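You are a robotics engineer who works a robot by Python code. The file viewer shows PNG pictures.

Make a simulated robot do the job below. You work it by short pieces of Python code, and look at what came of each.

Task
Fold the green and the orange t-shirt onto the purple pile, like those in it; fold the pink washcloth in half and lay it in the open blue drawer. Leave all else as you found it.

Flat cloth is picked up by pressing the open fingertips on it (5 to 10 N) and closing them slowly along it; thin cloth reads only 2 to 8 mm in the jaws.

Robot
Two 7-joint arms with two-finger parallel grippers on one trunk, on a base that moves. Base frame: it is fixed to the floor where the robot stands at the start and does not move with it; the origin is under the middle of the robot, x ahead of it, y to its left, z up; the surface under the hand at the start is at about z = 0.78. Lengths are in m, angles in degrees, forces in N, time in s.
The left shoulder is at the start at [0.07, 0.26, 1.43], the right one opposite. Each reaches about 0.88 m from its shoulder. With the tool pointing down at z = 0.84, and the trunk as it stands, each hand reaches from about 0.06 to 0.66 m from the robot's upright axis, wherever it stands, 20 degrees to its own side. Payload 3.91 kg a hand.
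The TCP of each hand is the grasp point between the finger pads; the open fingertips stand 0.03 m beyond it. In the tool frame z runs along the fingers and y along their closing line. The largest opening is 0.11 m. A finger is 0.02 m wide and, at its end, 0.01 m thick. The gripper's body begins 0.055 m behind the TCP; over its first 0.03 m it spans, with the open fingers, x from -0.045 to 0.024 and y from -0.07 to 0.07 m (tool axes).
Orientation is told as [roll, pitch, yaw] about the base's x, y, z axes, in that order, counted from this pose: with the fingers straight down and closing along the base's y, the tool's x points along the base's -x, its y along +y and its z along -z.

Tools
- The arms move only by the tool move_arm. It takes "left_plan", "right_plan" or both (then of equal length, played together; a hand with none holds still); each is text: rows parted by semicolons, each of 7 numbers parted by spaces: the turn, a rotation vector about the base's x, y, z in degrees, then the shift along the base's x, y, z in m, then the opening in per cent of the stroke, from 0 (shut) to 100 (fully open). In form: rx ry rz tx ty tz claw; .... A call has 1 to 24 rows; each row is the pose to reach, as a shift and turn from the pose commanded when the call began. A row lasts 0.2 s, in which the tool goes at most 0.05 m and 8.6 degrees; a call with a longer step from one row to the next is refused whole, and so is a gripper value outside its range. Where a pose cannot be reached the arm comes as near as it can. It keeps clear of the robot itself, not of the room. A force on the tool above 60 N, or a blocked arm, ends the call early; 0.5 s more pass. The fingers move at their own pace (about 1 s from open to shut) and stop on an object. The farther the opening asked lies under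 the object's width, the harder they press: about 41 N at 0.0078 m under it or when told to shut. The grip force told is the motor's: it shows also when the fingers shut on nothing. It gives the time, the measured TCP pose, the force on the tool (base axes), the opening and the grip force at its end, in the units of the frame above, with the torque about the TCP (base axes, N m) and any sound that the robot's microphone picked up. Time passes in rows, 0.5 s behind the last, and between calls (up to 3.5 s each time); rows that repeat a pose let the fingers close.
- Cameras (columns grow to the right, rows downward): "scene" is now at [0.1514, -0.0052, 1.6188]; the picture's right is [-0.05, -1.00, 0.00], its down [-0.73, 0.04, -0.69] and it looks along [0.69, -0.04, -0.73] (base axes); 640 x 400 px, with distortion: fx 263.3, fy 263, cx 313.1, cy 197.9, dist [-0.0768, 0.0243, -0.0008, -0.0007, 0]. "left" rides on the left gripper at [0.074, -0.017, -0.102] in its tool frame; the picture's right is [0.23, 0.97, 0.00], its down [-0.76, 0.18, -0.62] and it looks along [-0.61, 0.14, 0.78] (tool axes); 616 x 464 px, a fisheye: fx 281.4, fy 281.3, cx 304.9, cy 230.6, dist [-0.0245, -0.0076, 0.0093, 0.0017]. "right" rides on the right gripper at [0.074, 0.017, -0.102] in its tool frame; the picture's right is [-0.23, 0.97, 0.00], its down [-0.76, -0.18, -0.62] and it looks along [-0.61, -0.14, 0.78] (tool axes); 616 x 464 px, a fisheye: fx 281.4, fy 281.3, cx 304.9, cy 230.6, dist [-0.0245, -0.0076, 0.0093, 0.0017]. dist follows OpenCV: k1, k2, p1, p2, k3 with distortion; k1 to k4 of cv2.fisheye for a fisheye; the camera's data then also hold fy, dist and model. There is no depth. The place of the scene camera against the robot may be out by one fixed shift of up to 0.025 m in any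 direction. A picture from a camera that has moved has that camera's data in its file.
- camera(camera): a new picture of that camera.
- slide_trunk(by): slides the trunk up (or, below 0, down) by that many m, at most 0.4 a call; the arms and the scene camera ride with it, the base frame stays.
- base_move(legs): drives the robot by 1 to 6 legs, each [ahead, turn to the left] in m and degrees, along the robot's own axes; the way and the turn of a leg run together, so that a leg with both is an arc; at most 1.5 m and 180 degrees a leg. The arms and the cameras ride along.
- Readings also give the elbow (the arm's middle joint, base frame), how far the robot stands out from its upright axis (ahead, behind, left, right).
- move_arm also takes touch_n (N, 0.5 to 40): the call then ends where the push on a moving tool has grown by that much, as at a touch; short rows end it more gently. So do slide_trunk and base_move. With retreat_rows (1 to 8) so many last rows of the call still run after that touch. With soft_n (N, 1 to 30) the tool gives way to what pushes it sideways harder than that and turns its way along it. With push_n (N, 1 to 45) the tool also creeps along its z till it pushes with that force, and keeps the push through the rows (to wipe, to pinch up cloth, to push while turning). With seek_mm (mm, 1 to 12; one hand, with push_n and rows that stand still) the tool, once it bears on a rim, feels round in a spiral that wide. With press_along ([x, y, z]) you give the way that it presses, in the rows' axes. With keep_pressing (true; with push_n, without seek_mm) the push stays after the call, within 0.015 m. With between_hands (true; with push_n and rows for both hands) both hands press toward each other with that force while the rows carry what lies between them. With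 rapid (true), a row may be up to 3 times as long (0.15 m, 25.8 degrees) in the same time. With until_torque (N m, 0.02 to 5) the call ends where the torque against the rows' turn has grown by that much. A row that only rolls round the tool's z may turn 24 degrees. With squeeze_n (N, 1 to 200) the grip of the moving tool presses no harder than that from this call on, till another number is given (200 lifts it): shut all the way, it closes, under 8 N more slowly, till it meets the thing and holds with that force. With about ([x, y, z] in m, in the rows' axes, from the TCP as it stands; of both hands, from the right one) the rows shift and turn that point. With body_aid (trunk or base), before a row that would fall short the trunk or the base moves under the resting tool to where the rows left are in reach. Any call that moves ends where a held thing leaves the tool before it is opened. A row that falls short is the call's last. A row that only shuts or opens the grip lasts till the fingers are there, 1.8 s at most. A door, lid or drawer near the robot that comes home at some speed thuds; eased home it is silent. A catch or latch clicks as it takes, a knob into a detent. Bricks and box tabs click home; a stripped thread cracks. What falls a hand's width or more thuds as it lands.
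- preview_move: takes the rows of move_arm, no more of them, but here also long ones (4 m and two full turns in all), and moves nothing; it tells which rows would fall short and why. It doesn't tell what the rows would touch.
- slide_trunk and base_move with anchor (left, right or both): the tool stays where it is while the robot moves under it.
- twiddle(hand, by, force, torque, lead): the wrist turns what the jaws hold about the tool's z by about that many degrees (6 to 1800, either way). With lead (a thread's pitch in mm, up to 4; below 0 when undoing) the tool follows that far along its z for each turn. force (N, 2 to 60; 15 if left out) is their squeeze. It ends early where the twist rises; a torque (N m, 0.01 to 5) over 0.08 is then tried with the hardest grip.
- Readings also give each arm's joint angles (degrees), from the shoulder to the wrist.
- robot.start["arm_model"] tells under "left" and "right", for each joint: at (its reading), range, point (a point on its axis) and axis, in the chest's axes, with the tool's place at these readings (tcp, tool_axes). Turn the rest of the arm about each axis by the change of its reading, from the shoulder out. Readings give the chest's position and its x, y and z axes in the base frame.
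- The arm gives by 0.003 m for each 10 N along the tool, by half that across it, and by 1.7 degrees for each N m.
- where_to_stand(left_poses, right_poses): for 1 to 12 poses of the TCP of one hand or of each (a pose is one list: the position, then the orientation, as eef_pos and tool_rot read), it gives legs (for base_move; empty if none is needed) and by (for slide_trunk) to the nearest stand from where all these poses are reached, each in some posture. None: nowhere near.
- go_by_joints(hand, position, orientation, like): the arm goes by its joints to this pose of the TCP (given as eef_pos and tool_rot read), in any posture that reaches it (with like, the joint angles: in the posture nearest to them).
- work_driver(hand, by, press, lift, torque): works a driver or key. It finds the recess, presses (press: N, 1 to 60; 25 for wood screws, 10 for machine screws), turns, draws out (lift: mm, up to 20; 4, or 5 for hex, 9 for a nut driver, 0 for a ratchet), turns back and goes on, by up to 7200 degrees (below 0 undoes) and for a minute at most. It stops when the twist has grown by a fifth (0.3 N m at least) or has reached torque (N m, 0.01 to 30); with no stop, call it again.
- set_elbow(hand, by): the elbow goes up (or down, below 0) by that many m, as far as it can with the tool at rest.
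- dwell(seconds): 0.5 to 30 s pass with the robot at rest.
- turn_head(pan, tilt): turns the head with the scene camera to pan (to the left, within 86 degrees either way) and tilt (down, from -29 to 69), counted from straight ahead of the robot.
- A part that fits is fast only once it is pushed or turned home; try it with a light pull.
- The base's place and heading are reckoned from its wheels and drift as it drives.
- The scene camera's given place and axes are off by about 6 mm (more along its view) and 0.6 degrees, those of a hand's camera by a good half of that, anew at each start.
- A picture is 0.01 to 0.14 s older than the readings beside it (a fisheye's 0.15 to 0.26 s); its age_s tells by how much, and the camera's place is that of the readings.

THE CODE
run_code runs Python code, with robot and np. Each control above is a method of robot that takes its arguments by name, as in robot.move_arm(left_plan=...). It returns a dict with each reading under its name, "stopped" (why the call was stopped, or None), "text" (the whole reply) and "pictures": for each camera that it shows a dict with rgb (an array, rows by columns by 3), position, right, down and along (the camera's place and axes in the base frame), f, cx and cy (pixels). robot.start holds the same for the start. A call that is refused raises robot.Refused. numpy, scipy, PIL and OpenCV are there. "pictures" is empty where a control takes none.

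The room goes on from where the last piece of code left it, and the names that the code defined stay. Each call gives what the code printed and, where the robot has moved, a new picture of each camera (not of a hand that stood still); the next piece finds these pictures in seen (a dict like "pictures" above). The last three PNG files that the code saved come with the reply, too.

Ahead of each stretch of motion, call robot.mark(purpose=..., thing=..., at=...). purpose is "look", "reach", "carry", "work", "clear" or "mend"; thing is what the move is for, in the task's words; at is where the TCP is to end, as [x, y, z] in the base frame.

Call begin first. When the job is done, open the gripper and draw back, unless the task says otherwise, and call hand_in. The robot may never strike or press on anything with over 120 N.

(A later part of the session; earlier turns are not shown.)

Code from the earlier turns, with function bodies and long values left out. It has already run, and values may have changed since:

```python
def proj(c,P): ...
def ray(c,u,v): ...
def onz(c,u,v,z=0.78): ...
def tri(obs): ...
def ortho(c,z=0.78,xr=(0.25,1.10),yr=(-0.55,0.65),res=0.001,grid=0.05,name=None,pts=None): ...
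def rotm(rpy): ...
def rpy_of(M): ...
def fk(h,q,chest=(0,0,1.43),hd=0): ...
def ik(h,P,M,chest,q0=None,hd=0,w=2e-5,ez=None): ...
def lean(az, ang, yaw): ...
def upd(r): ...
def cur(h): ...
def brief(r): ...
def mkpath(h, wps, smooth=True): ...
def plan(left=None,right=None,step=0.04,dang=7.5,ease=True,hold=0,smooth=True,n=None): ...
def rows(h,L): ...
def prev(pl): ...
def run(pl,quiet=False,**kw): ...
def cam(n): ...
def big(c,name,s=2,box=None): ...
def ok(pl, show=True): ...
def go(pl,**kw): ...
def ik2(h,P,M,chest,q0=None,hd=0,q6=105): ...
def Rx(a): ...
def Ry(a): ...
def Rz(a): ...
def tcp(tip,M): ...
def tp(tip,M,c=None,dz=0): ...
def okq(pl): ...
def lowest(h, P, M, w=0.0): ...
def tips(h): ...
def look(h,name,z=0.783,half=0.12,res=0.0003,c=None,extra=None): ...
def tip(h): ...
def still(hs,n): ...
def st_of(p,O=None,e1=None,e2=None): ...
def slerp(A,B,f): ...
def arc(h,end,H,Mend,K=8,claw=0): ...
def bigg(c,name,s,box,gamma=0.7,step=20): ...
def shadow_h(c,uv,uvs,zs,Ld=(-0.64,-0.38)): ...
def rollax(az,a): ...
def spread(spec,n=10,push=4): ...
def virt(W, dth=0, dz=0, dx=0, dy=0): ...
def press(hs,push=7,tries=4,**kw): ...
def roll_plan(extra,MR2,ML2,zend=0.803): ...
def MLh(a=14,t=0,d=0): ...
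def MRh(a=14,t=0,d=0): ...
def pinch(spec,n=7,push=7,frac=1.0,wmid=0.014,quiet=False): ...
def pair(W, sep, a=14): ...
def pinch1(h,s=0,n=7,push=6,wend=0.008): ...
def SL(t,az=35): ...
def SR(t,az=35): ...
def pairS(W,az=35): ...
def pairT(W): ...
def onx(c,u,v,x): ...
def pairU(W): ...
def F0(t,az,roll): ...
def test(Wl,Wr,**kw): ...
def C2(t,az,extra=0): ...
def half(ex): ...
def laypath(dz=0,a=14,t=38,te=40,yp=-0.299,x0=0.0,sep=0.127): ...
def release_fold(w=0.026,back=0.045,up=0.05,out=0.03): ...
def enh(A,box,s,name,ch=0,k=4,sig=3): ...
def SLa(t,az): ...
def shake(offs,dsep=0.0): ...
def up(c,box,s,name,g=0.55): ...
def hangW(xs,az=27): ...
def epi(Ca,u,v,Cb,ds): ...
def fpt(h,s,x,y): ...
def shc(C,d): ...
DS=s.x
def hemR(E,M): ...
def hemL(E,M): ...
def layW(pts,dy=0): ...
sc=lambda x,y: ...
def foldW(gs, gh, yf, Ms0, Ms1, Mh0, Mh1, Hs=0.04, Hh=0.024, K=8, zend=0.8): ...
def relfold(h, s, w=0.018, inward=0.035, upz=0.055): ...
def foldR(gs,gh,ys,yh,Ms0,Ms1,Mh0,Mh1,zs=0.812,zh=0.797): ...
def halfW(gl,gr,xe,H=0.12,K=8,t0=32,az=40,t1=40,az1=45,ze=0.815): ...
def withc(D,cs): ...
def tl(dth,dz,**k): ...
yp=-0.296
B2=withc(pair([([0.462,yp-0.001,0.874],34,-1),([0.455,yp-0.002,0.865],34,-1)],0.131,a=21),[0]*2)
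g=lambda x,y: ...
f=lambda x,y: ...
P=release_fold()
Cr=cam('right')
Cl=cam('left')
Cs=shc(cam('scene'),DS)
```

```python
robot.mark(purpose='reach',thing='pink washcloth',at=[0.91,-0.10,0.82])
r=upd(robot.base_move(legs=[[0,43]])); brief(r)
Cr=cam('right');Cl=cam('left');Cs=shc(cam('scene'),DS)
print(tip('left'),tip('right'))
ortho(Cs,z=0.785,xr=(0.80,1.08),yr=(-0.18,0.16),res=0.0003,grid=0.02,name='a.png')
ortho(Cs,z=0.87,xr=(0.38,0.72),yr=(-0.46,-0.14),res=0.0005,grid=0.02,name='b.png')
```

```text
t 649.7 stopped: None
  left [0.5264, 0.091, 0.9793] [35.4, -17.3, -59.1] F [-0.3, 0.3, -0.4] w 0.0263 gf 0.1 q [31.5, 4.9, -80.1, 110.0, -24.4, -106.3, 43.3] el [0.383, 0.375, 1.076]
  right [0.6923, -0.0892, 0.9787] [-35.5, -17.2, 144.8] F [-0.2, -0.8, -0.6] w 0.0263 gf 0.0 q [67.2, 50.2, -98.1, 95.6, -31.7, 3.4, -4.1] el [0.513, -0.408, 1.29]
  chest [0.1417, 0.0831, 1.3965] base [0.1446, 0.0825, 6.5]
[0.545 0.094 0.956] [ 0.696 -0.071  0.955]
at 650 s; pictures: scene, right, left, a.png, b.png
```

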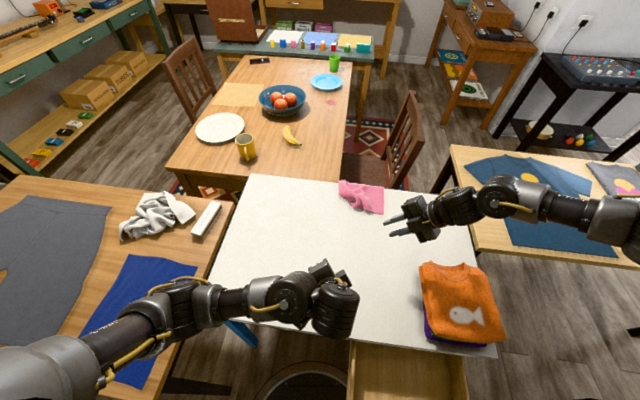

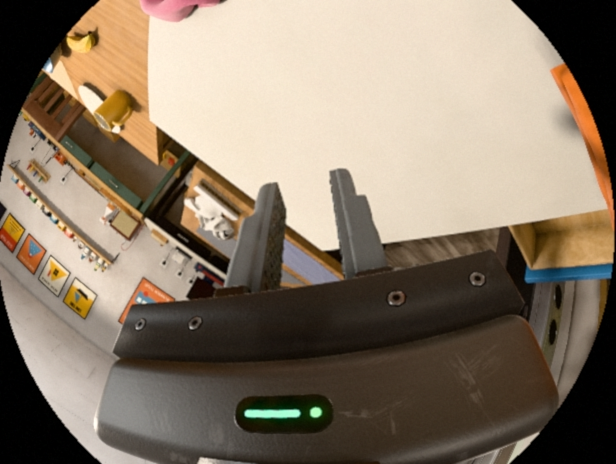

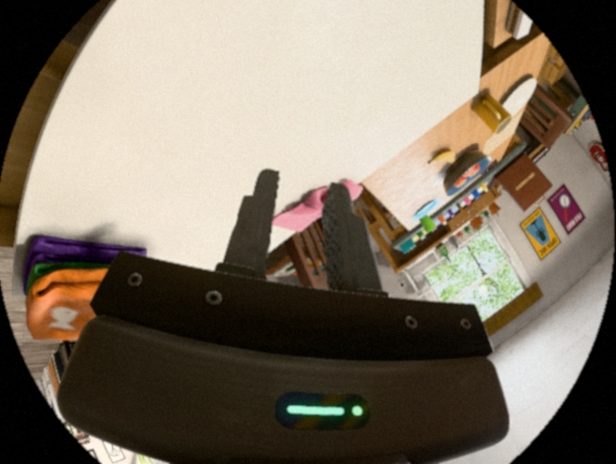

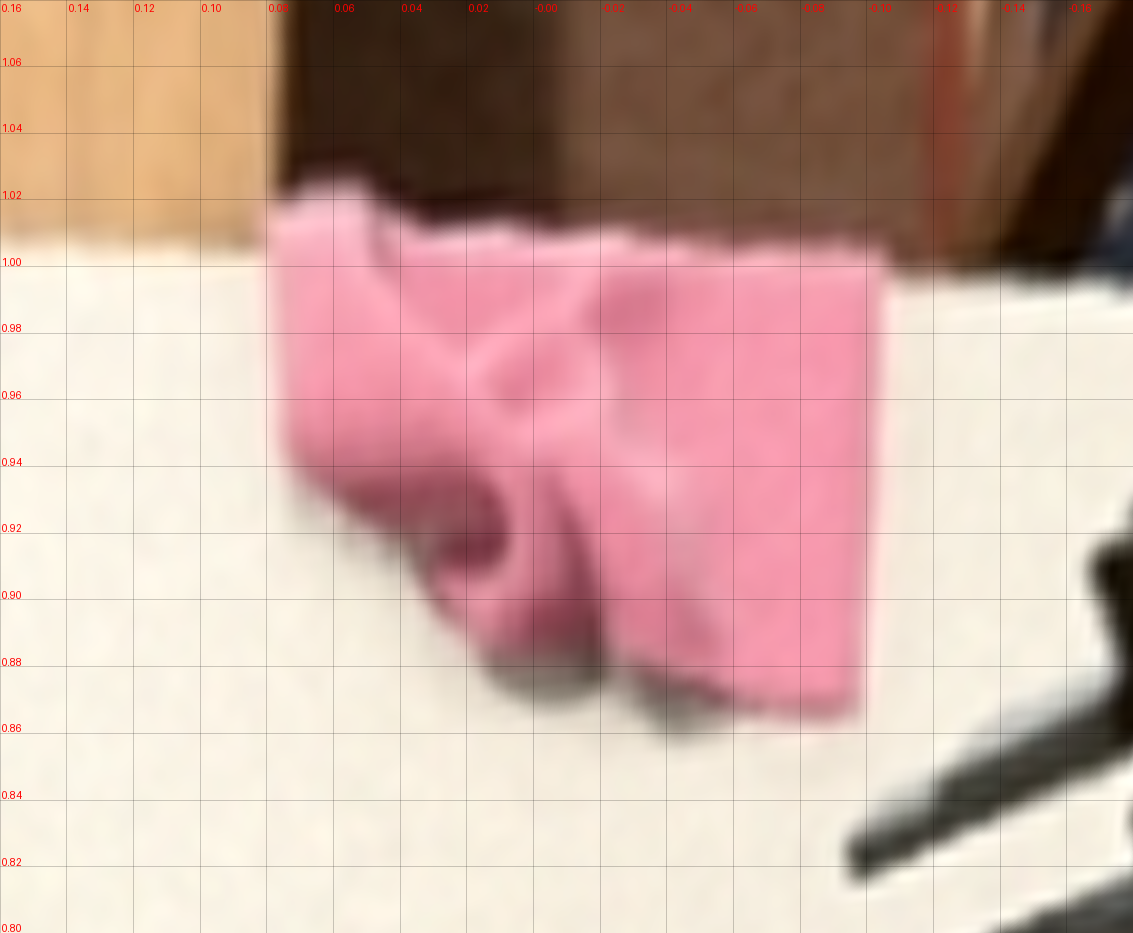

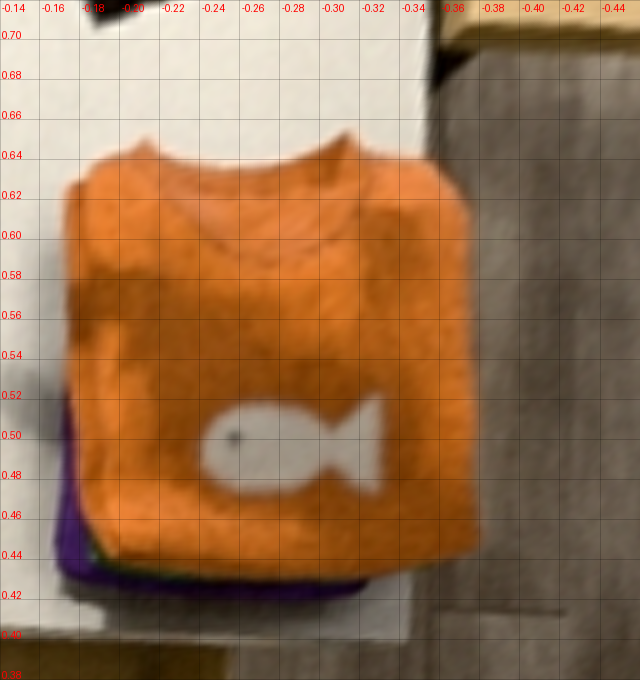

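```python
Mw=F0(41,3,0)
MR=cur('right')[1];ML=cur('left')[1]
Wr=[tp([0.78,-0.07,0.95],slerp(MR,Mw,0.4),35),tp([0.87,-0.095,0.94],slerp(MR,Mw,0.8),45),tp([0.925,-0.104,0.925],Mw,45)]
Wl=[tp([0.555,0.17,0.975],slerp(ML,SL(35,35),0.4),24),tp([0.565,0.25,0.985],slerp(ML,SL(35,35),0.8),24),tp([0.57,0.30,0.99],SL(35,35),24)]
test(Wl,Wr)
test(None,[(p-[0,0,0.097],M,c) for p,M,c in Wr]+[tp([0.943,-0.104,0.787],Mw,45)],dz=0.097)
```

```text
preview(18 rows): every row is in reach
preview(19 rows): every row is in reach
at 650 s; pictures: scene
```

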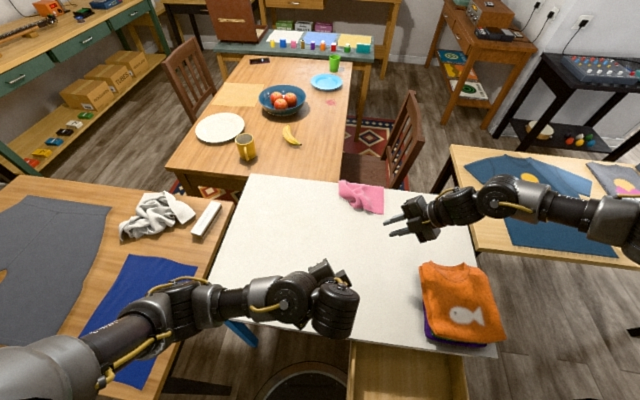

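```python
r=go(plan(left=Wl,right=Wr,step=0.04,dang=8.3),quiet=True)
r=upd(robot.slide_trunk(by=-0.097)); brief(r)
print(tip('right'))
Cr=look('right','ro.png',half=0.13,z=0.786,c=np.array([0.94,-0.03,0.78]))
up(Cr,(130,0,616,260),2.5,'r_up.png',g=0.7)
```

```text
t 656.7 stopped: None
  left [0.5565, 0.3111, 0.9178] [0.1, -35.0, -35.1] F [0.0, 0.2, -0.4] w 0.0263 gf 0.1 q [1.3, -8.4, -6.8, 127.2, 48.5, -105.8, -80.8] el [0.228, 0.297, 0.927]
  right [0.9052, -0.1044, 0.8513] [0.0, -40.9, 3.0] F [-0.7, -0.1, -0.1] w 0.0484 gf 0.1 q [53.7, 25.9, -66.4, 59.3, -27.6, -39.1, 87.2] el [0.546, -0.272, 1.101]
  chest [0.1415, 0.0844, 1.2995] base [0.1446, 0.0825, 6.5]
[ 0.925 -0.103  0.829]
at 657 s; pictures: scene, right, left, ro.png, r_up.png
```

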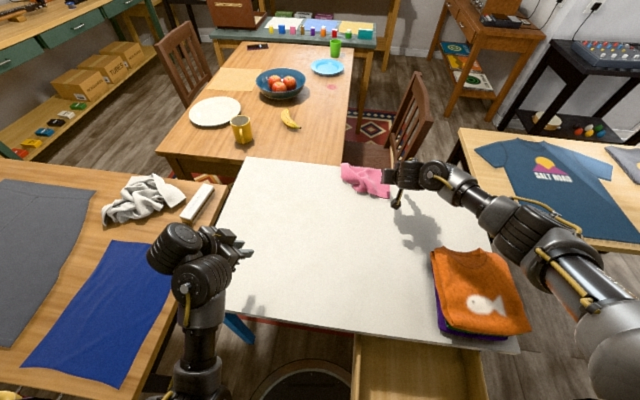

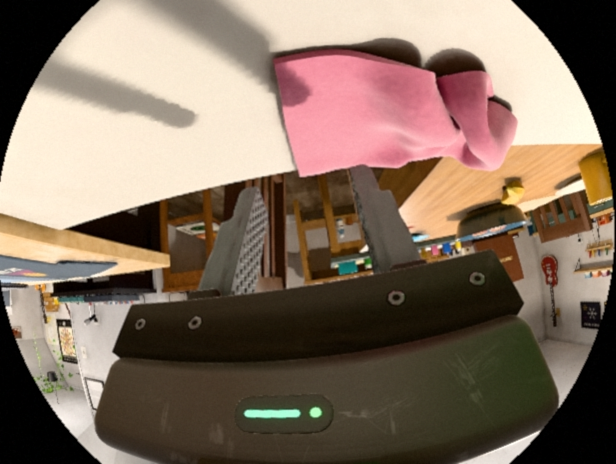

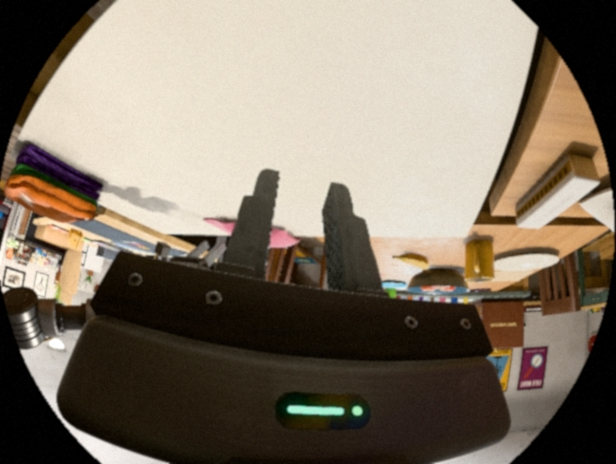

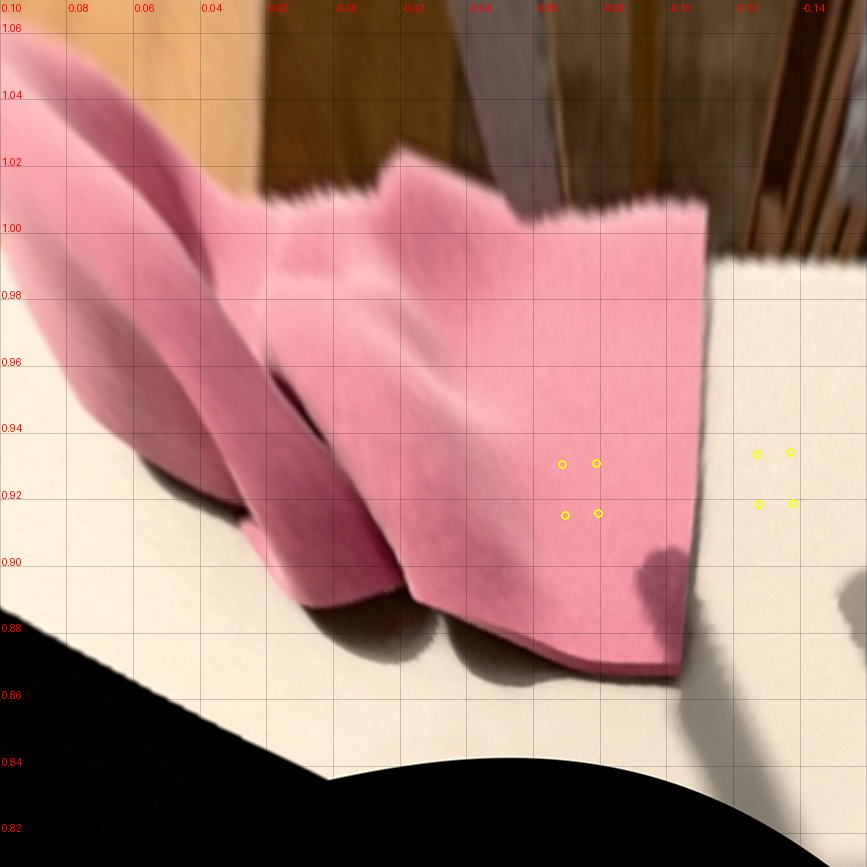

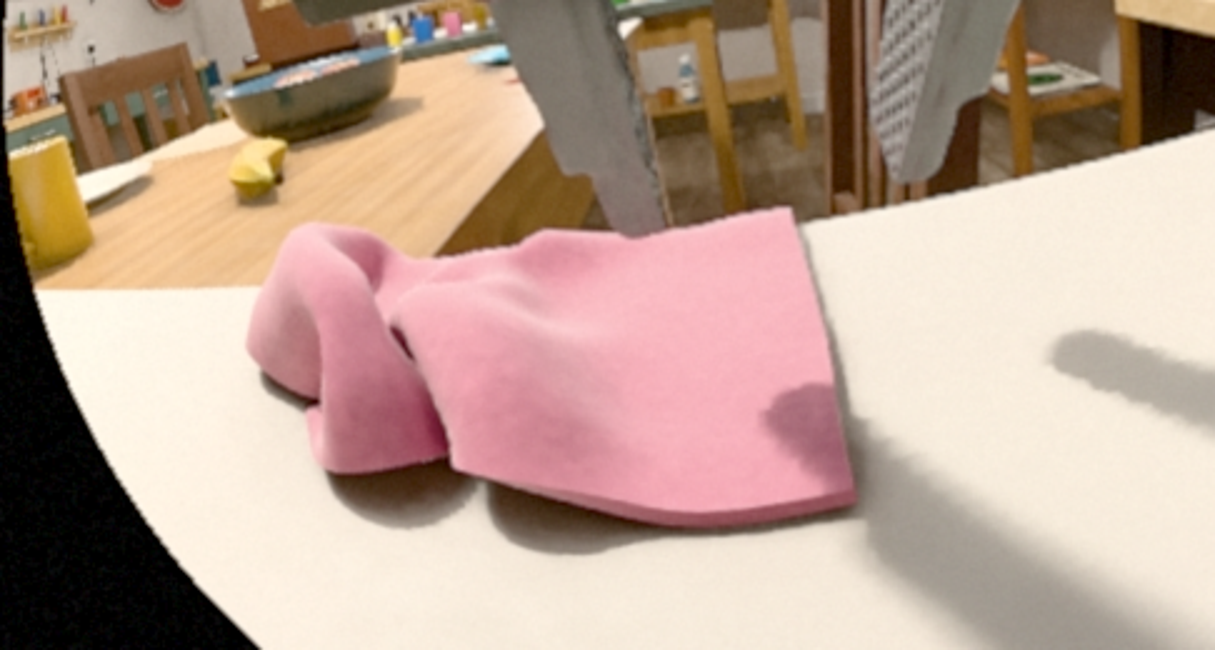

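```python
Mw=F0(42,0,3)
Wr=[tp([0.945,-0.111,0.812],Mw,44),tp([0.952,-0.113,0.792],Mw,44)]
r=go(plan(right=Wr,step=0.018),quiet=True)
r=press(['right'],push=5)
up(cam('right'),(130,60,516,290),3,'r0.png',g=0.7)
r=pinch({'right':1},push=5,n=7)
up(cam('right'),(130,60,516,290),3,'r_up.png',g=0.7)
```

```text
press 1 [(array([ 0.952, -0.113,  0.788]), [-1.2, -0.5, 5.2])]
t 661.6 stopped: None
  left [0.5559, 0.311, 0.9176] [0.0, -35.0, -35.1] F [-0.2, 0.0, -0.2] w 0.0263 gf 0.1 q [1.3, -8.5, -6.8, 127.1, 48.6, -105.7, -81.0] el [0.228, 0.296, 0.927]
  right [0.9325, -0.0933, 0.812] [4.2, -42.3, -3.2] F [-1.1, -1.7, 7.9] w 0.0086 gf 17.5 q [53.7, 16.6, -66.6, 38.8, -18.4, -28.9, 82.2] el [0.554, -0.212, 1.09]
  > right joints allow a turn about the tool's z of: [310.0, -320.0]
  chest [0.1407, 0.0843, 1.2995] base [0.1446, 0.0825, 6.5]
at 662 s; pictures: scene, right, r0.png, r_up.png
```

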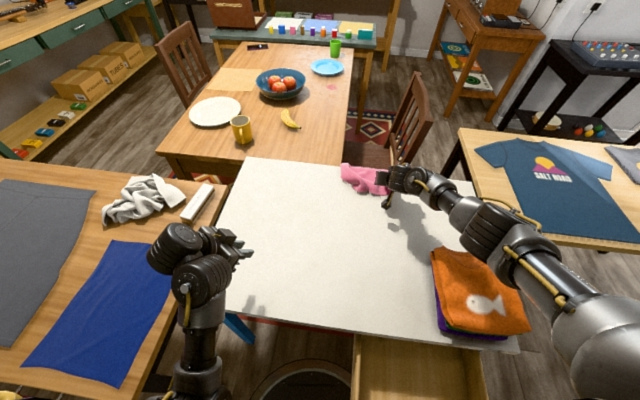

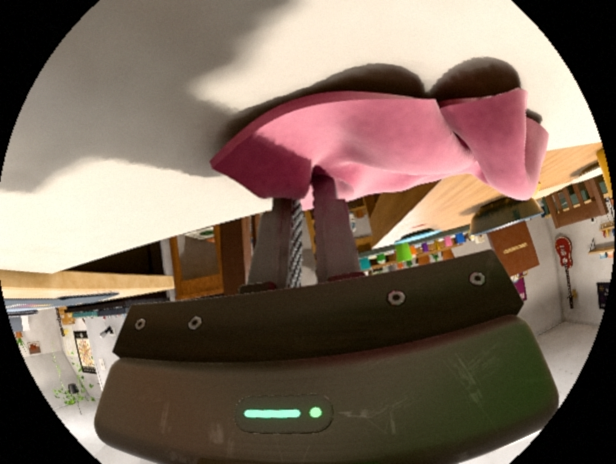

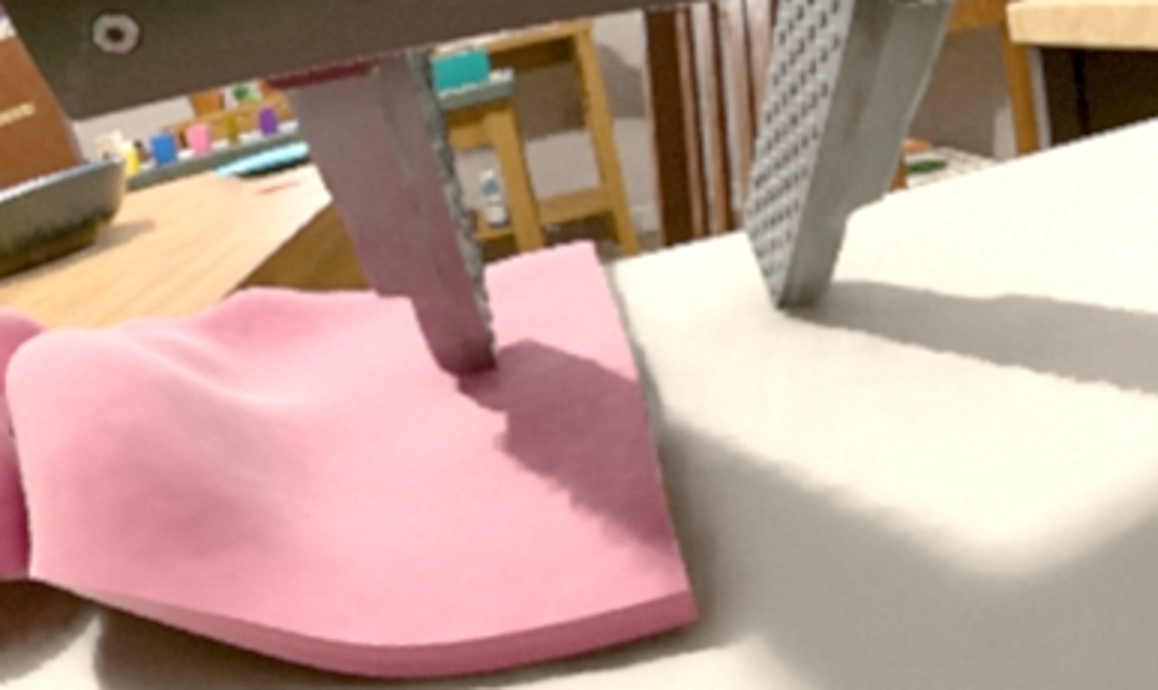

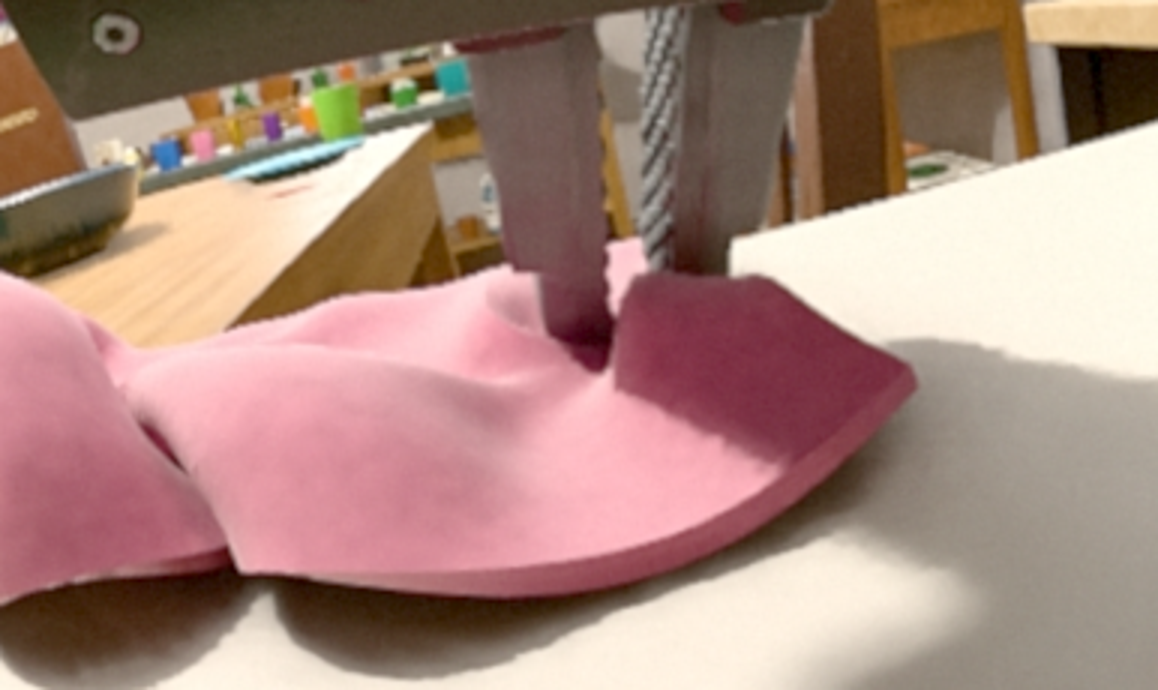

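```python
Wr=[tp([0.93,-0.092,0.81],F0(42,2,2),0),tp([0.85,-0.075,0.86],F0(42,10,0),0),tp([0.76,-0.03,0.96],F0(42,28,0),0),tp([0.70,0.02,1.06],F0(42,45,0),0)]
robot.mark(purpose='carry',thing='pink washcloth',at=list(Wr[-1][0]))
r=go(plan(right=Wr,step=0.03))
```

```text
t 665.4 stopped: None
  left [0.5566, 0.3113, 0.9171] [0.0, -35.0, -35.0] F [-0.5, -0.2, 0.1] w 0.0263 gf 0.1 q [1.3, -8.4, -6.8, 127.2, 48.6, -105.8, -80.9] el [0.228, 0.297, 0.926]
  right [0.6856, 0.0068, 1.0783] [-0.4, -41.6, 45.7] F [-0.2, -0.3, -0.6] w 0.0034 gf 40.7 q [74.7, 39.5, -70.1, 124.5, -71.4, -31.3, 123.5] el [0.565, -0.35, 1.228]
  > right joints allow a turn about the tool's z of: [50.0, -290.0]
  chest [0.1418, 0.0844, 1.2992] base [0.1446, 0.0825, 6.5]
at 665 s; pictures: scene, right
```

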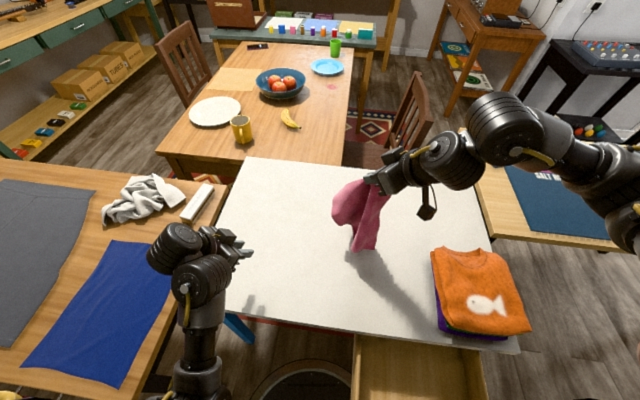

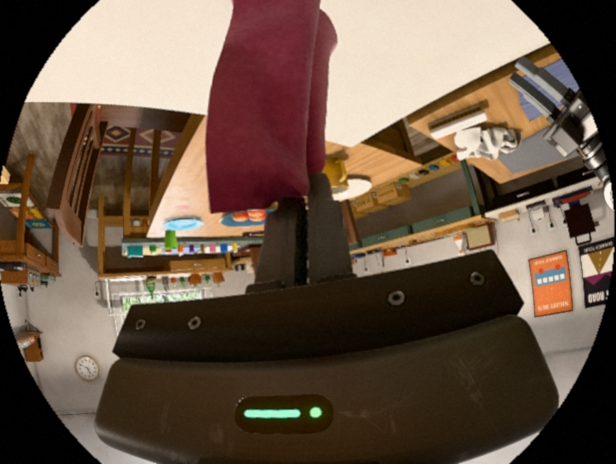

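```python
Cr=cam('right');Cl=cam('left');Cs=shc(cam('scene'),DS)
up(Cr,(80,0,536,260),2.5,'r_up.png',g=0.7)
up(Cl,(0,120,300,400),3,'l_up.png',g=0.7)
bigg(Cs,'s.png',6,(280,130,460,280),gamma=0.8)
```

```text
at 668 s; pictures: r_up.png, l_up.png, s.png
```

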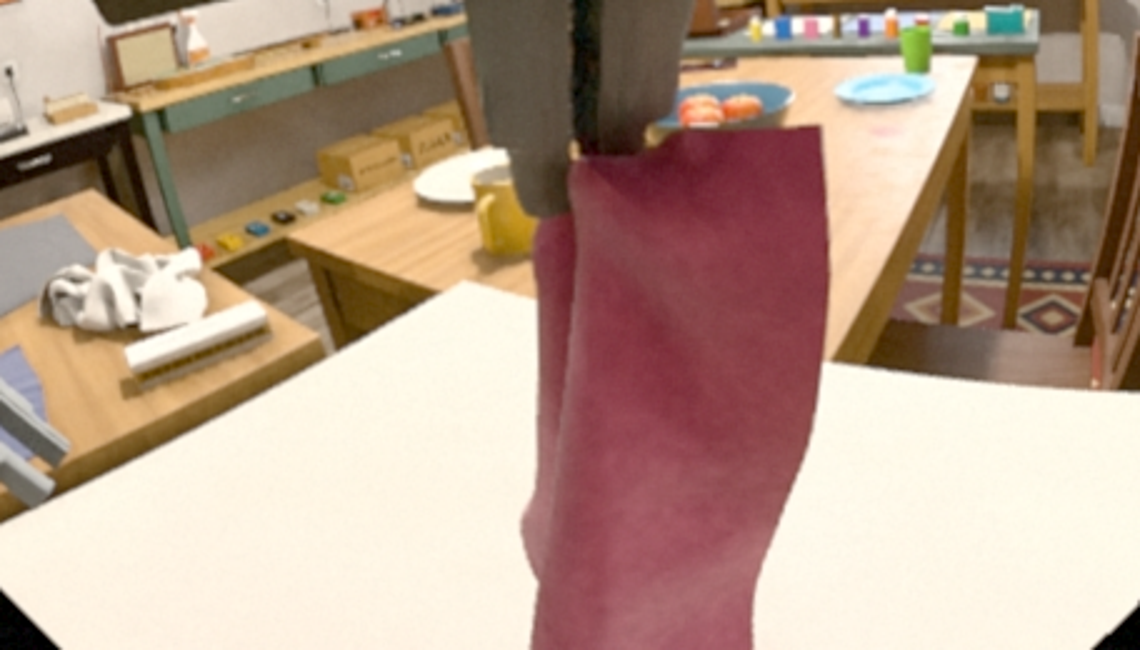

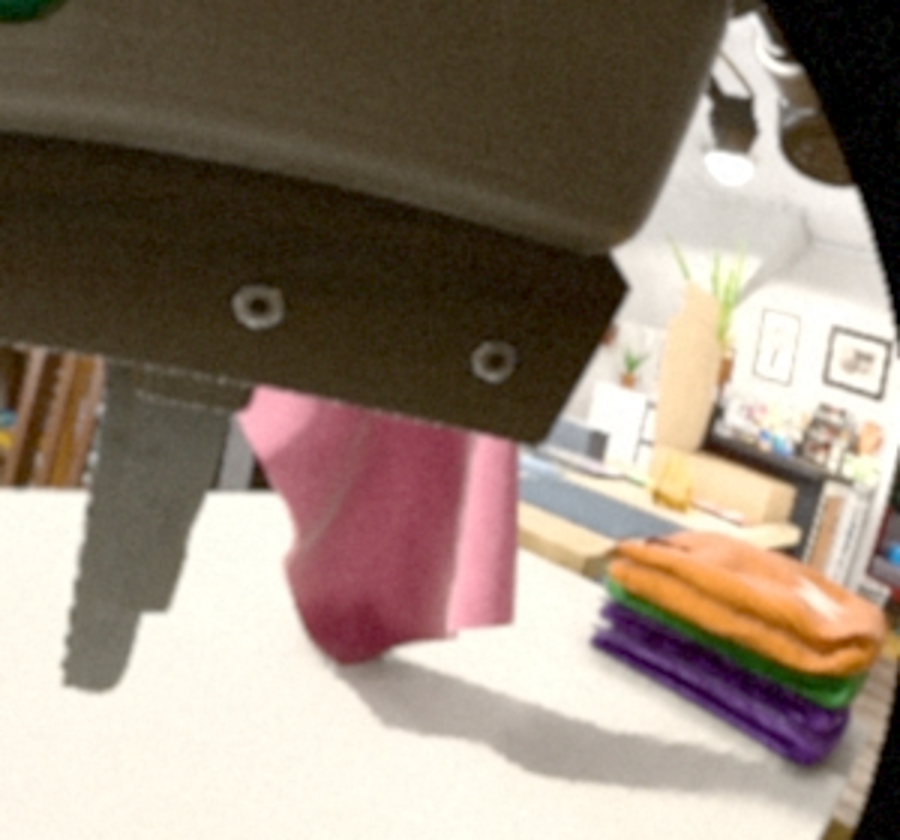

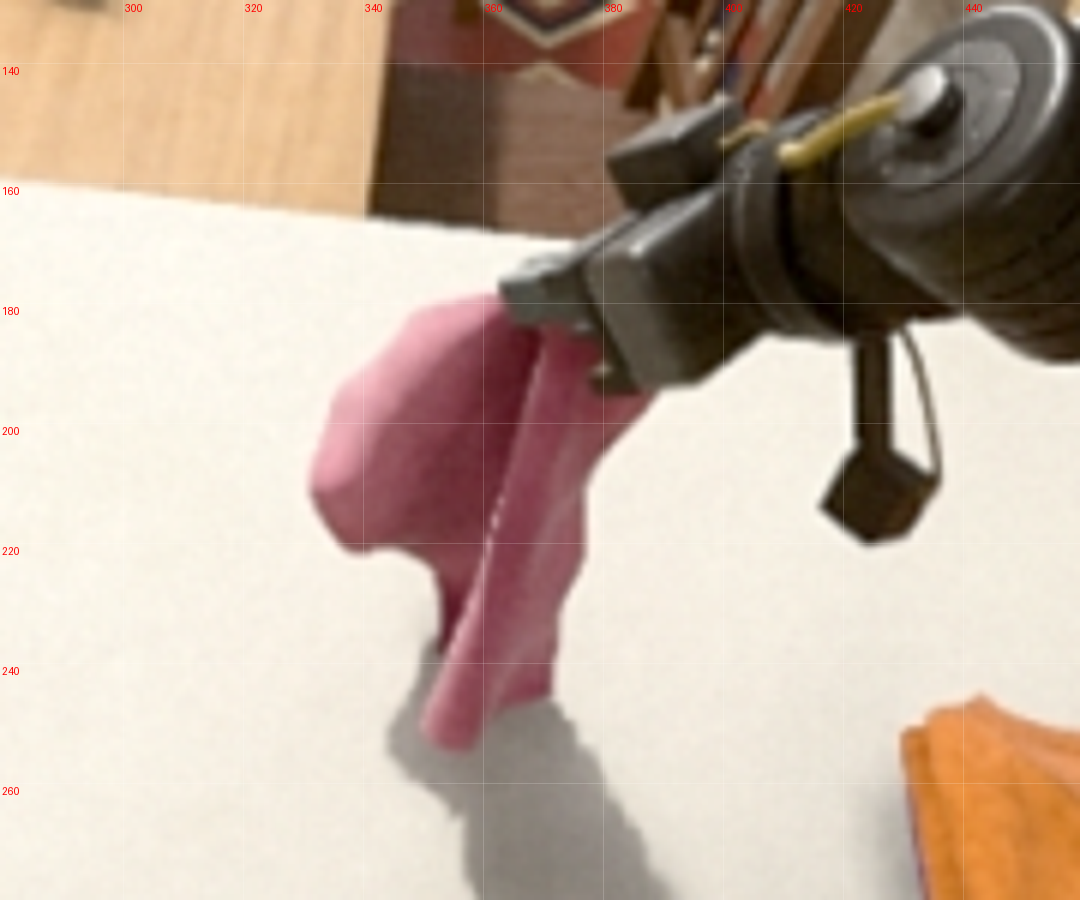

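```python
Cr=cam('right');Cl=cam('left');Cs=shc(cam('scene'),DS)
B=tip('right');print(B)
bigg(Cl,'l.png',7,(110,160,250,290),gamma=0.7,step=10)
bigg(Cs,'s.png',10,(315,165,405,265),gamma=0.8,step=10)
for n,uv in (('corner?',(220,260.7)),('bulge',(203,210)),('bottom',(185,178)),('bot right',(129,192.7))):
    print(n); epi(Cl,*uv,Cs,np.arange(0.30,0.52,0.03))
```

```text
[0.7   0.021 1.056]
corner?
   0.3 [0.666 0.163 0.917] [306.7 218. ] dB 0.201
   0.33 [0.688 0.142 0.912] [315.1 212.9] dB 0.188
   0.36 [0.71  0.122 0.908] [323.2 208. ] dB 0.179
   0.39 [0.732 0.102 0.904] [330.9 203.3] dB 0.175
   0.42 [0.753 0.082 0.9  ] [338.4 198.8] dB 0.176
   0.45 [0.775 0.061 0.896] [345.5 194.5] dB 0.182
   0.48 [0.797 0.041 0.891] [352.4 190.4] dB 0.192
   0.51 [0.819 0.021 0.887] [358.9 186.4] dB 0.206
bulge
   0.3 [0.638 0.149 0.87 ] [310.5 236.5] dB 0.234
   0.33 [0.657 0.128 0.861] [318.9 232.9] dB 0.226
   0.36 [0.676 0.106 0.852] [327.  229.5] dB 0.222
   0.39 [0.695 0.085 0.843] [334.8 226.3] dB 0.222
   0.42 [0.713 0.063 0.835] [342.2 223.2] dB 0.226
   0.45 [0.732 0.042 0.826] [349.2 220.2] dB 0.233
   0.48 [0.751 0.02  0.817] [356.  217.3] dB 0.245
   0.51 [ 0.77  -0.002  0.808] [362.5 214.6] dB 0.259
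bottom
   0.3 [0.61  0.139 0.845] [313.1 250.2] dB 0.258
   0.33 [0.626 0.116 0.833] [321.8 247.7] dB 0.253
   0.36 [0.642 0.094 0.822] [330.  245.3] dB 0.252
   0.39 [0.658 0.071 0.811] [337.9 243. ] dB 0.254
   0.42 [0.675 0.049 0.799] [345.4 240.8] dB 0.259
   0.45 [0.691 0.026 0.788] [352.6 238.7] dB 0.268
   0.48 [0.707 0.003 0.776] [359.4 236.7] dB 0.280
   0.51 [ 0.723 -0.019  0.765] [366.  234.7] dB 0.295
bot right
   0.3 [0.57  0.103 0.875] [325.3 260.4] dB 0.237
   0.33 [0.582 0.077 0.867] [335.6 258.5] dB 0.230
   0.36 [0.594 0.051 0.859] [345.5 256.6] dB 0.226
   0.39 [0.606 0.025 0.85 ] [355.1 254.8] dB 0.226
   0.42 [ 0.618 -0.001  0.842] [364.3 253. ] dB 0.230
   0.45 [ 0.63  -0.028  0.834] [373.2 251.3] dB 0.238
   0.48 [ 0.642 -0.054  0.825] [381.8 249.7] dB 0.249
   0.51 [ 0.654 -0.08   0.817] [390.1 248.1] dB 0.263
at 671 s; pictures: l.png, s.png
```

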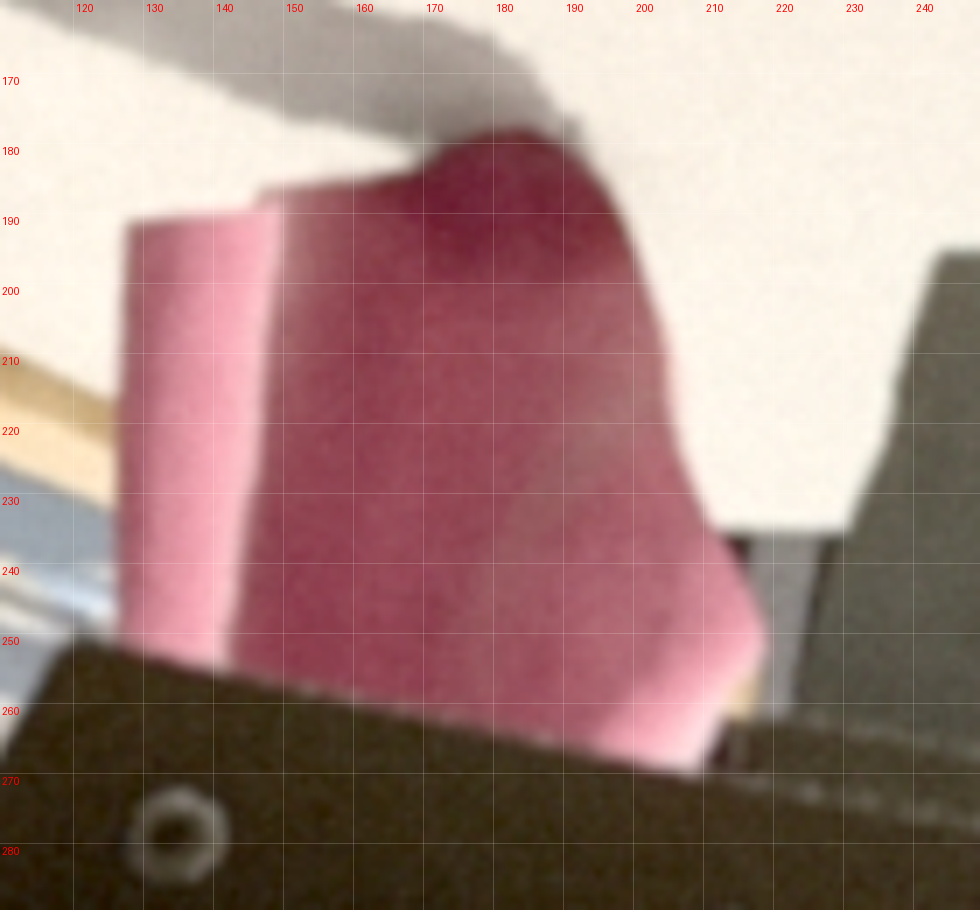

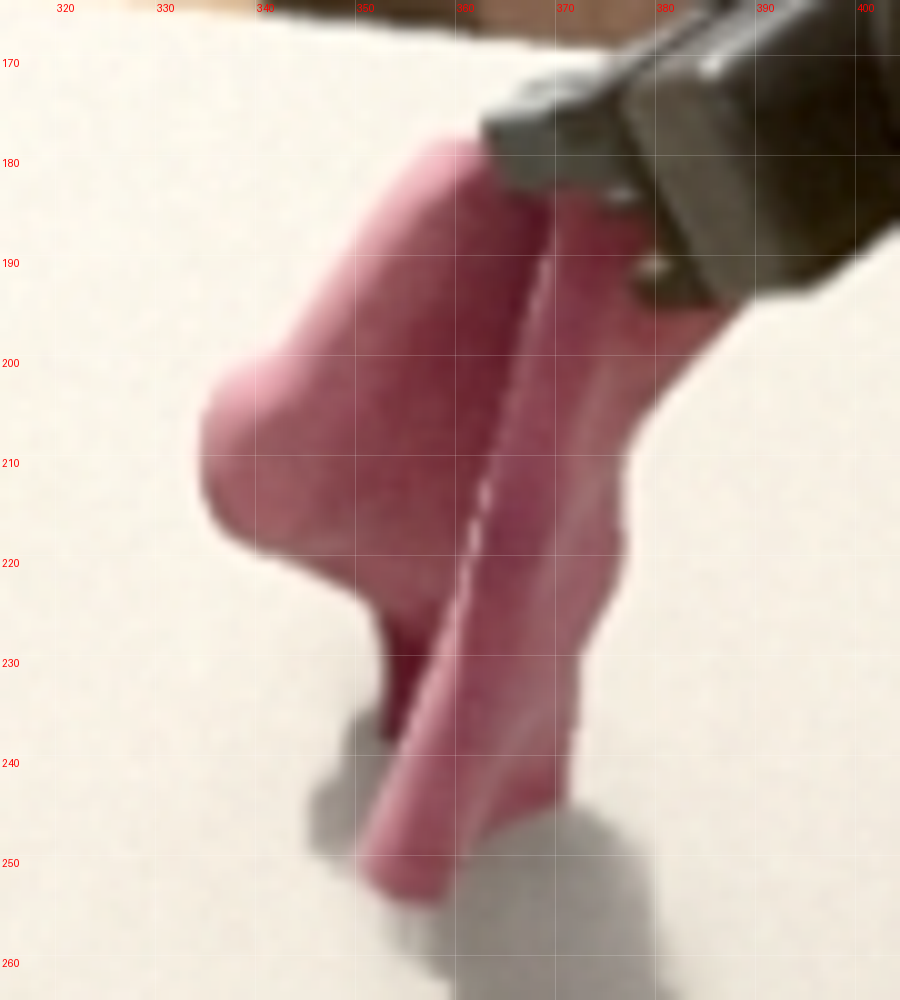

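```python
Wr=[tp([0.76,0.045,1.07],SR(42,70),0),tp([0.81,0.06,1.05],SR(42,88),0),tp([0.795,0.06,1.0],SR(42,90),0),tp([0.725,0.06,0.925],SR(42,90),0),tp([0.645,0.06,0.855],SR(42,90),0),tp([0.58,0.06,0.815],SR(42,90),0),tp([0.55,0.06,0.803],SR(42,90),0)]
robot.mark(purpose='carry',thing='pink washcloth (lay it flat)',at=list(Wr[-1][0]))
r=go(plan(right=Wr,step=0.028))
Cr=cam('right');Cl=cam('left');Cs=shc(cam('scene'),DS)
ortho(Cs,z=0.786,xr=(0.46,0.90),yr=(-0.12,0.34),res=0.0004,grid=0.02,name='o.png')
up(Cr,(40,0,536,290),2.4,'r_up.png',g=0.7)
up(Cl,(30,60,330,290),3.4,'l_up.png',g=0.7)
```

```text
t 675.8 stopped: None
  left [0.5566, 0.3112, 0.917] [0.0, -35.0, -35.0] F [-0.2, 0.1, -0.1] w 0.0263 gf 0.0 q [1.3, -8.6, -6.6, 127.0, 48.7, -105.6, -81.3] el [0.228, 0.296, 0.928]
  right [0.5497, 0.0396, 0.8257] [0.1, -41.9, 89.8] F [0.1, -0.7, -0.5] w 0.0031 gf 41.1 q [42.4, 39.3, -80.0, 106.0, -38.1, -15.3, 46.0] el [0.478, -0.357, 1.073]
  > right joints allow a turn about the tool's z of: [130.0, -230.0]
  chest [0.142, 0.0844, 1.3003] base [0.1446, 0.0825, 6.5]
at 676 s; pictures: scene, right, o.png, r_up.png, l_up.png
```

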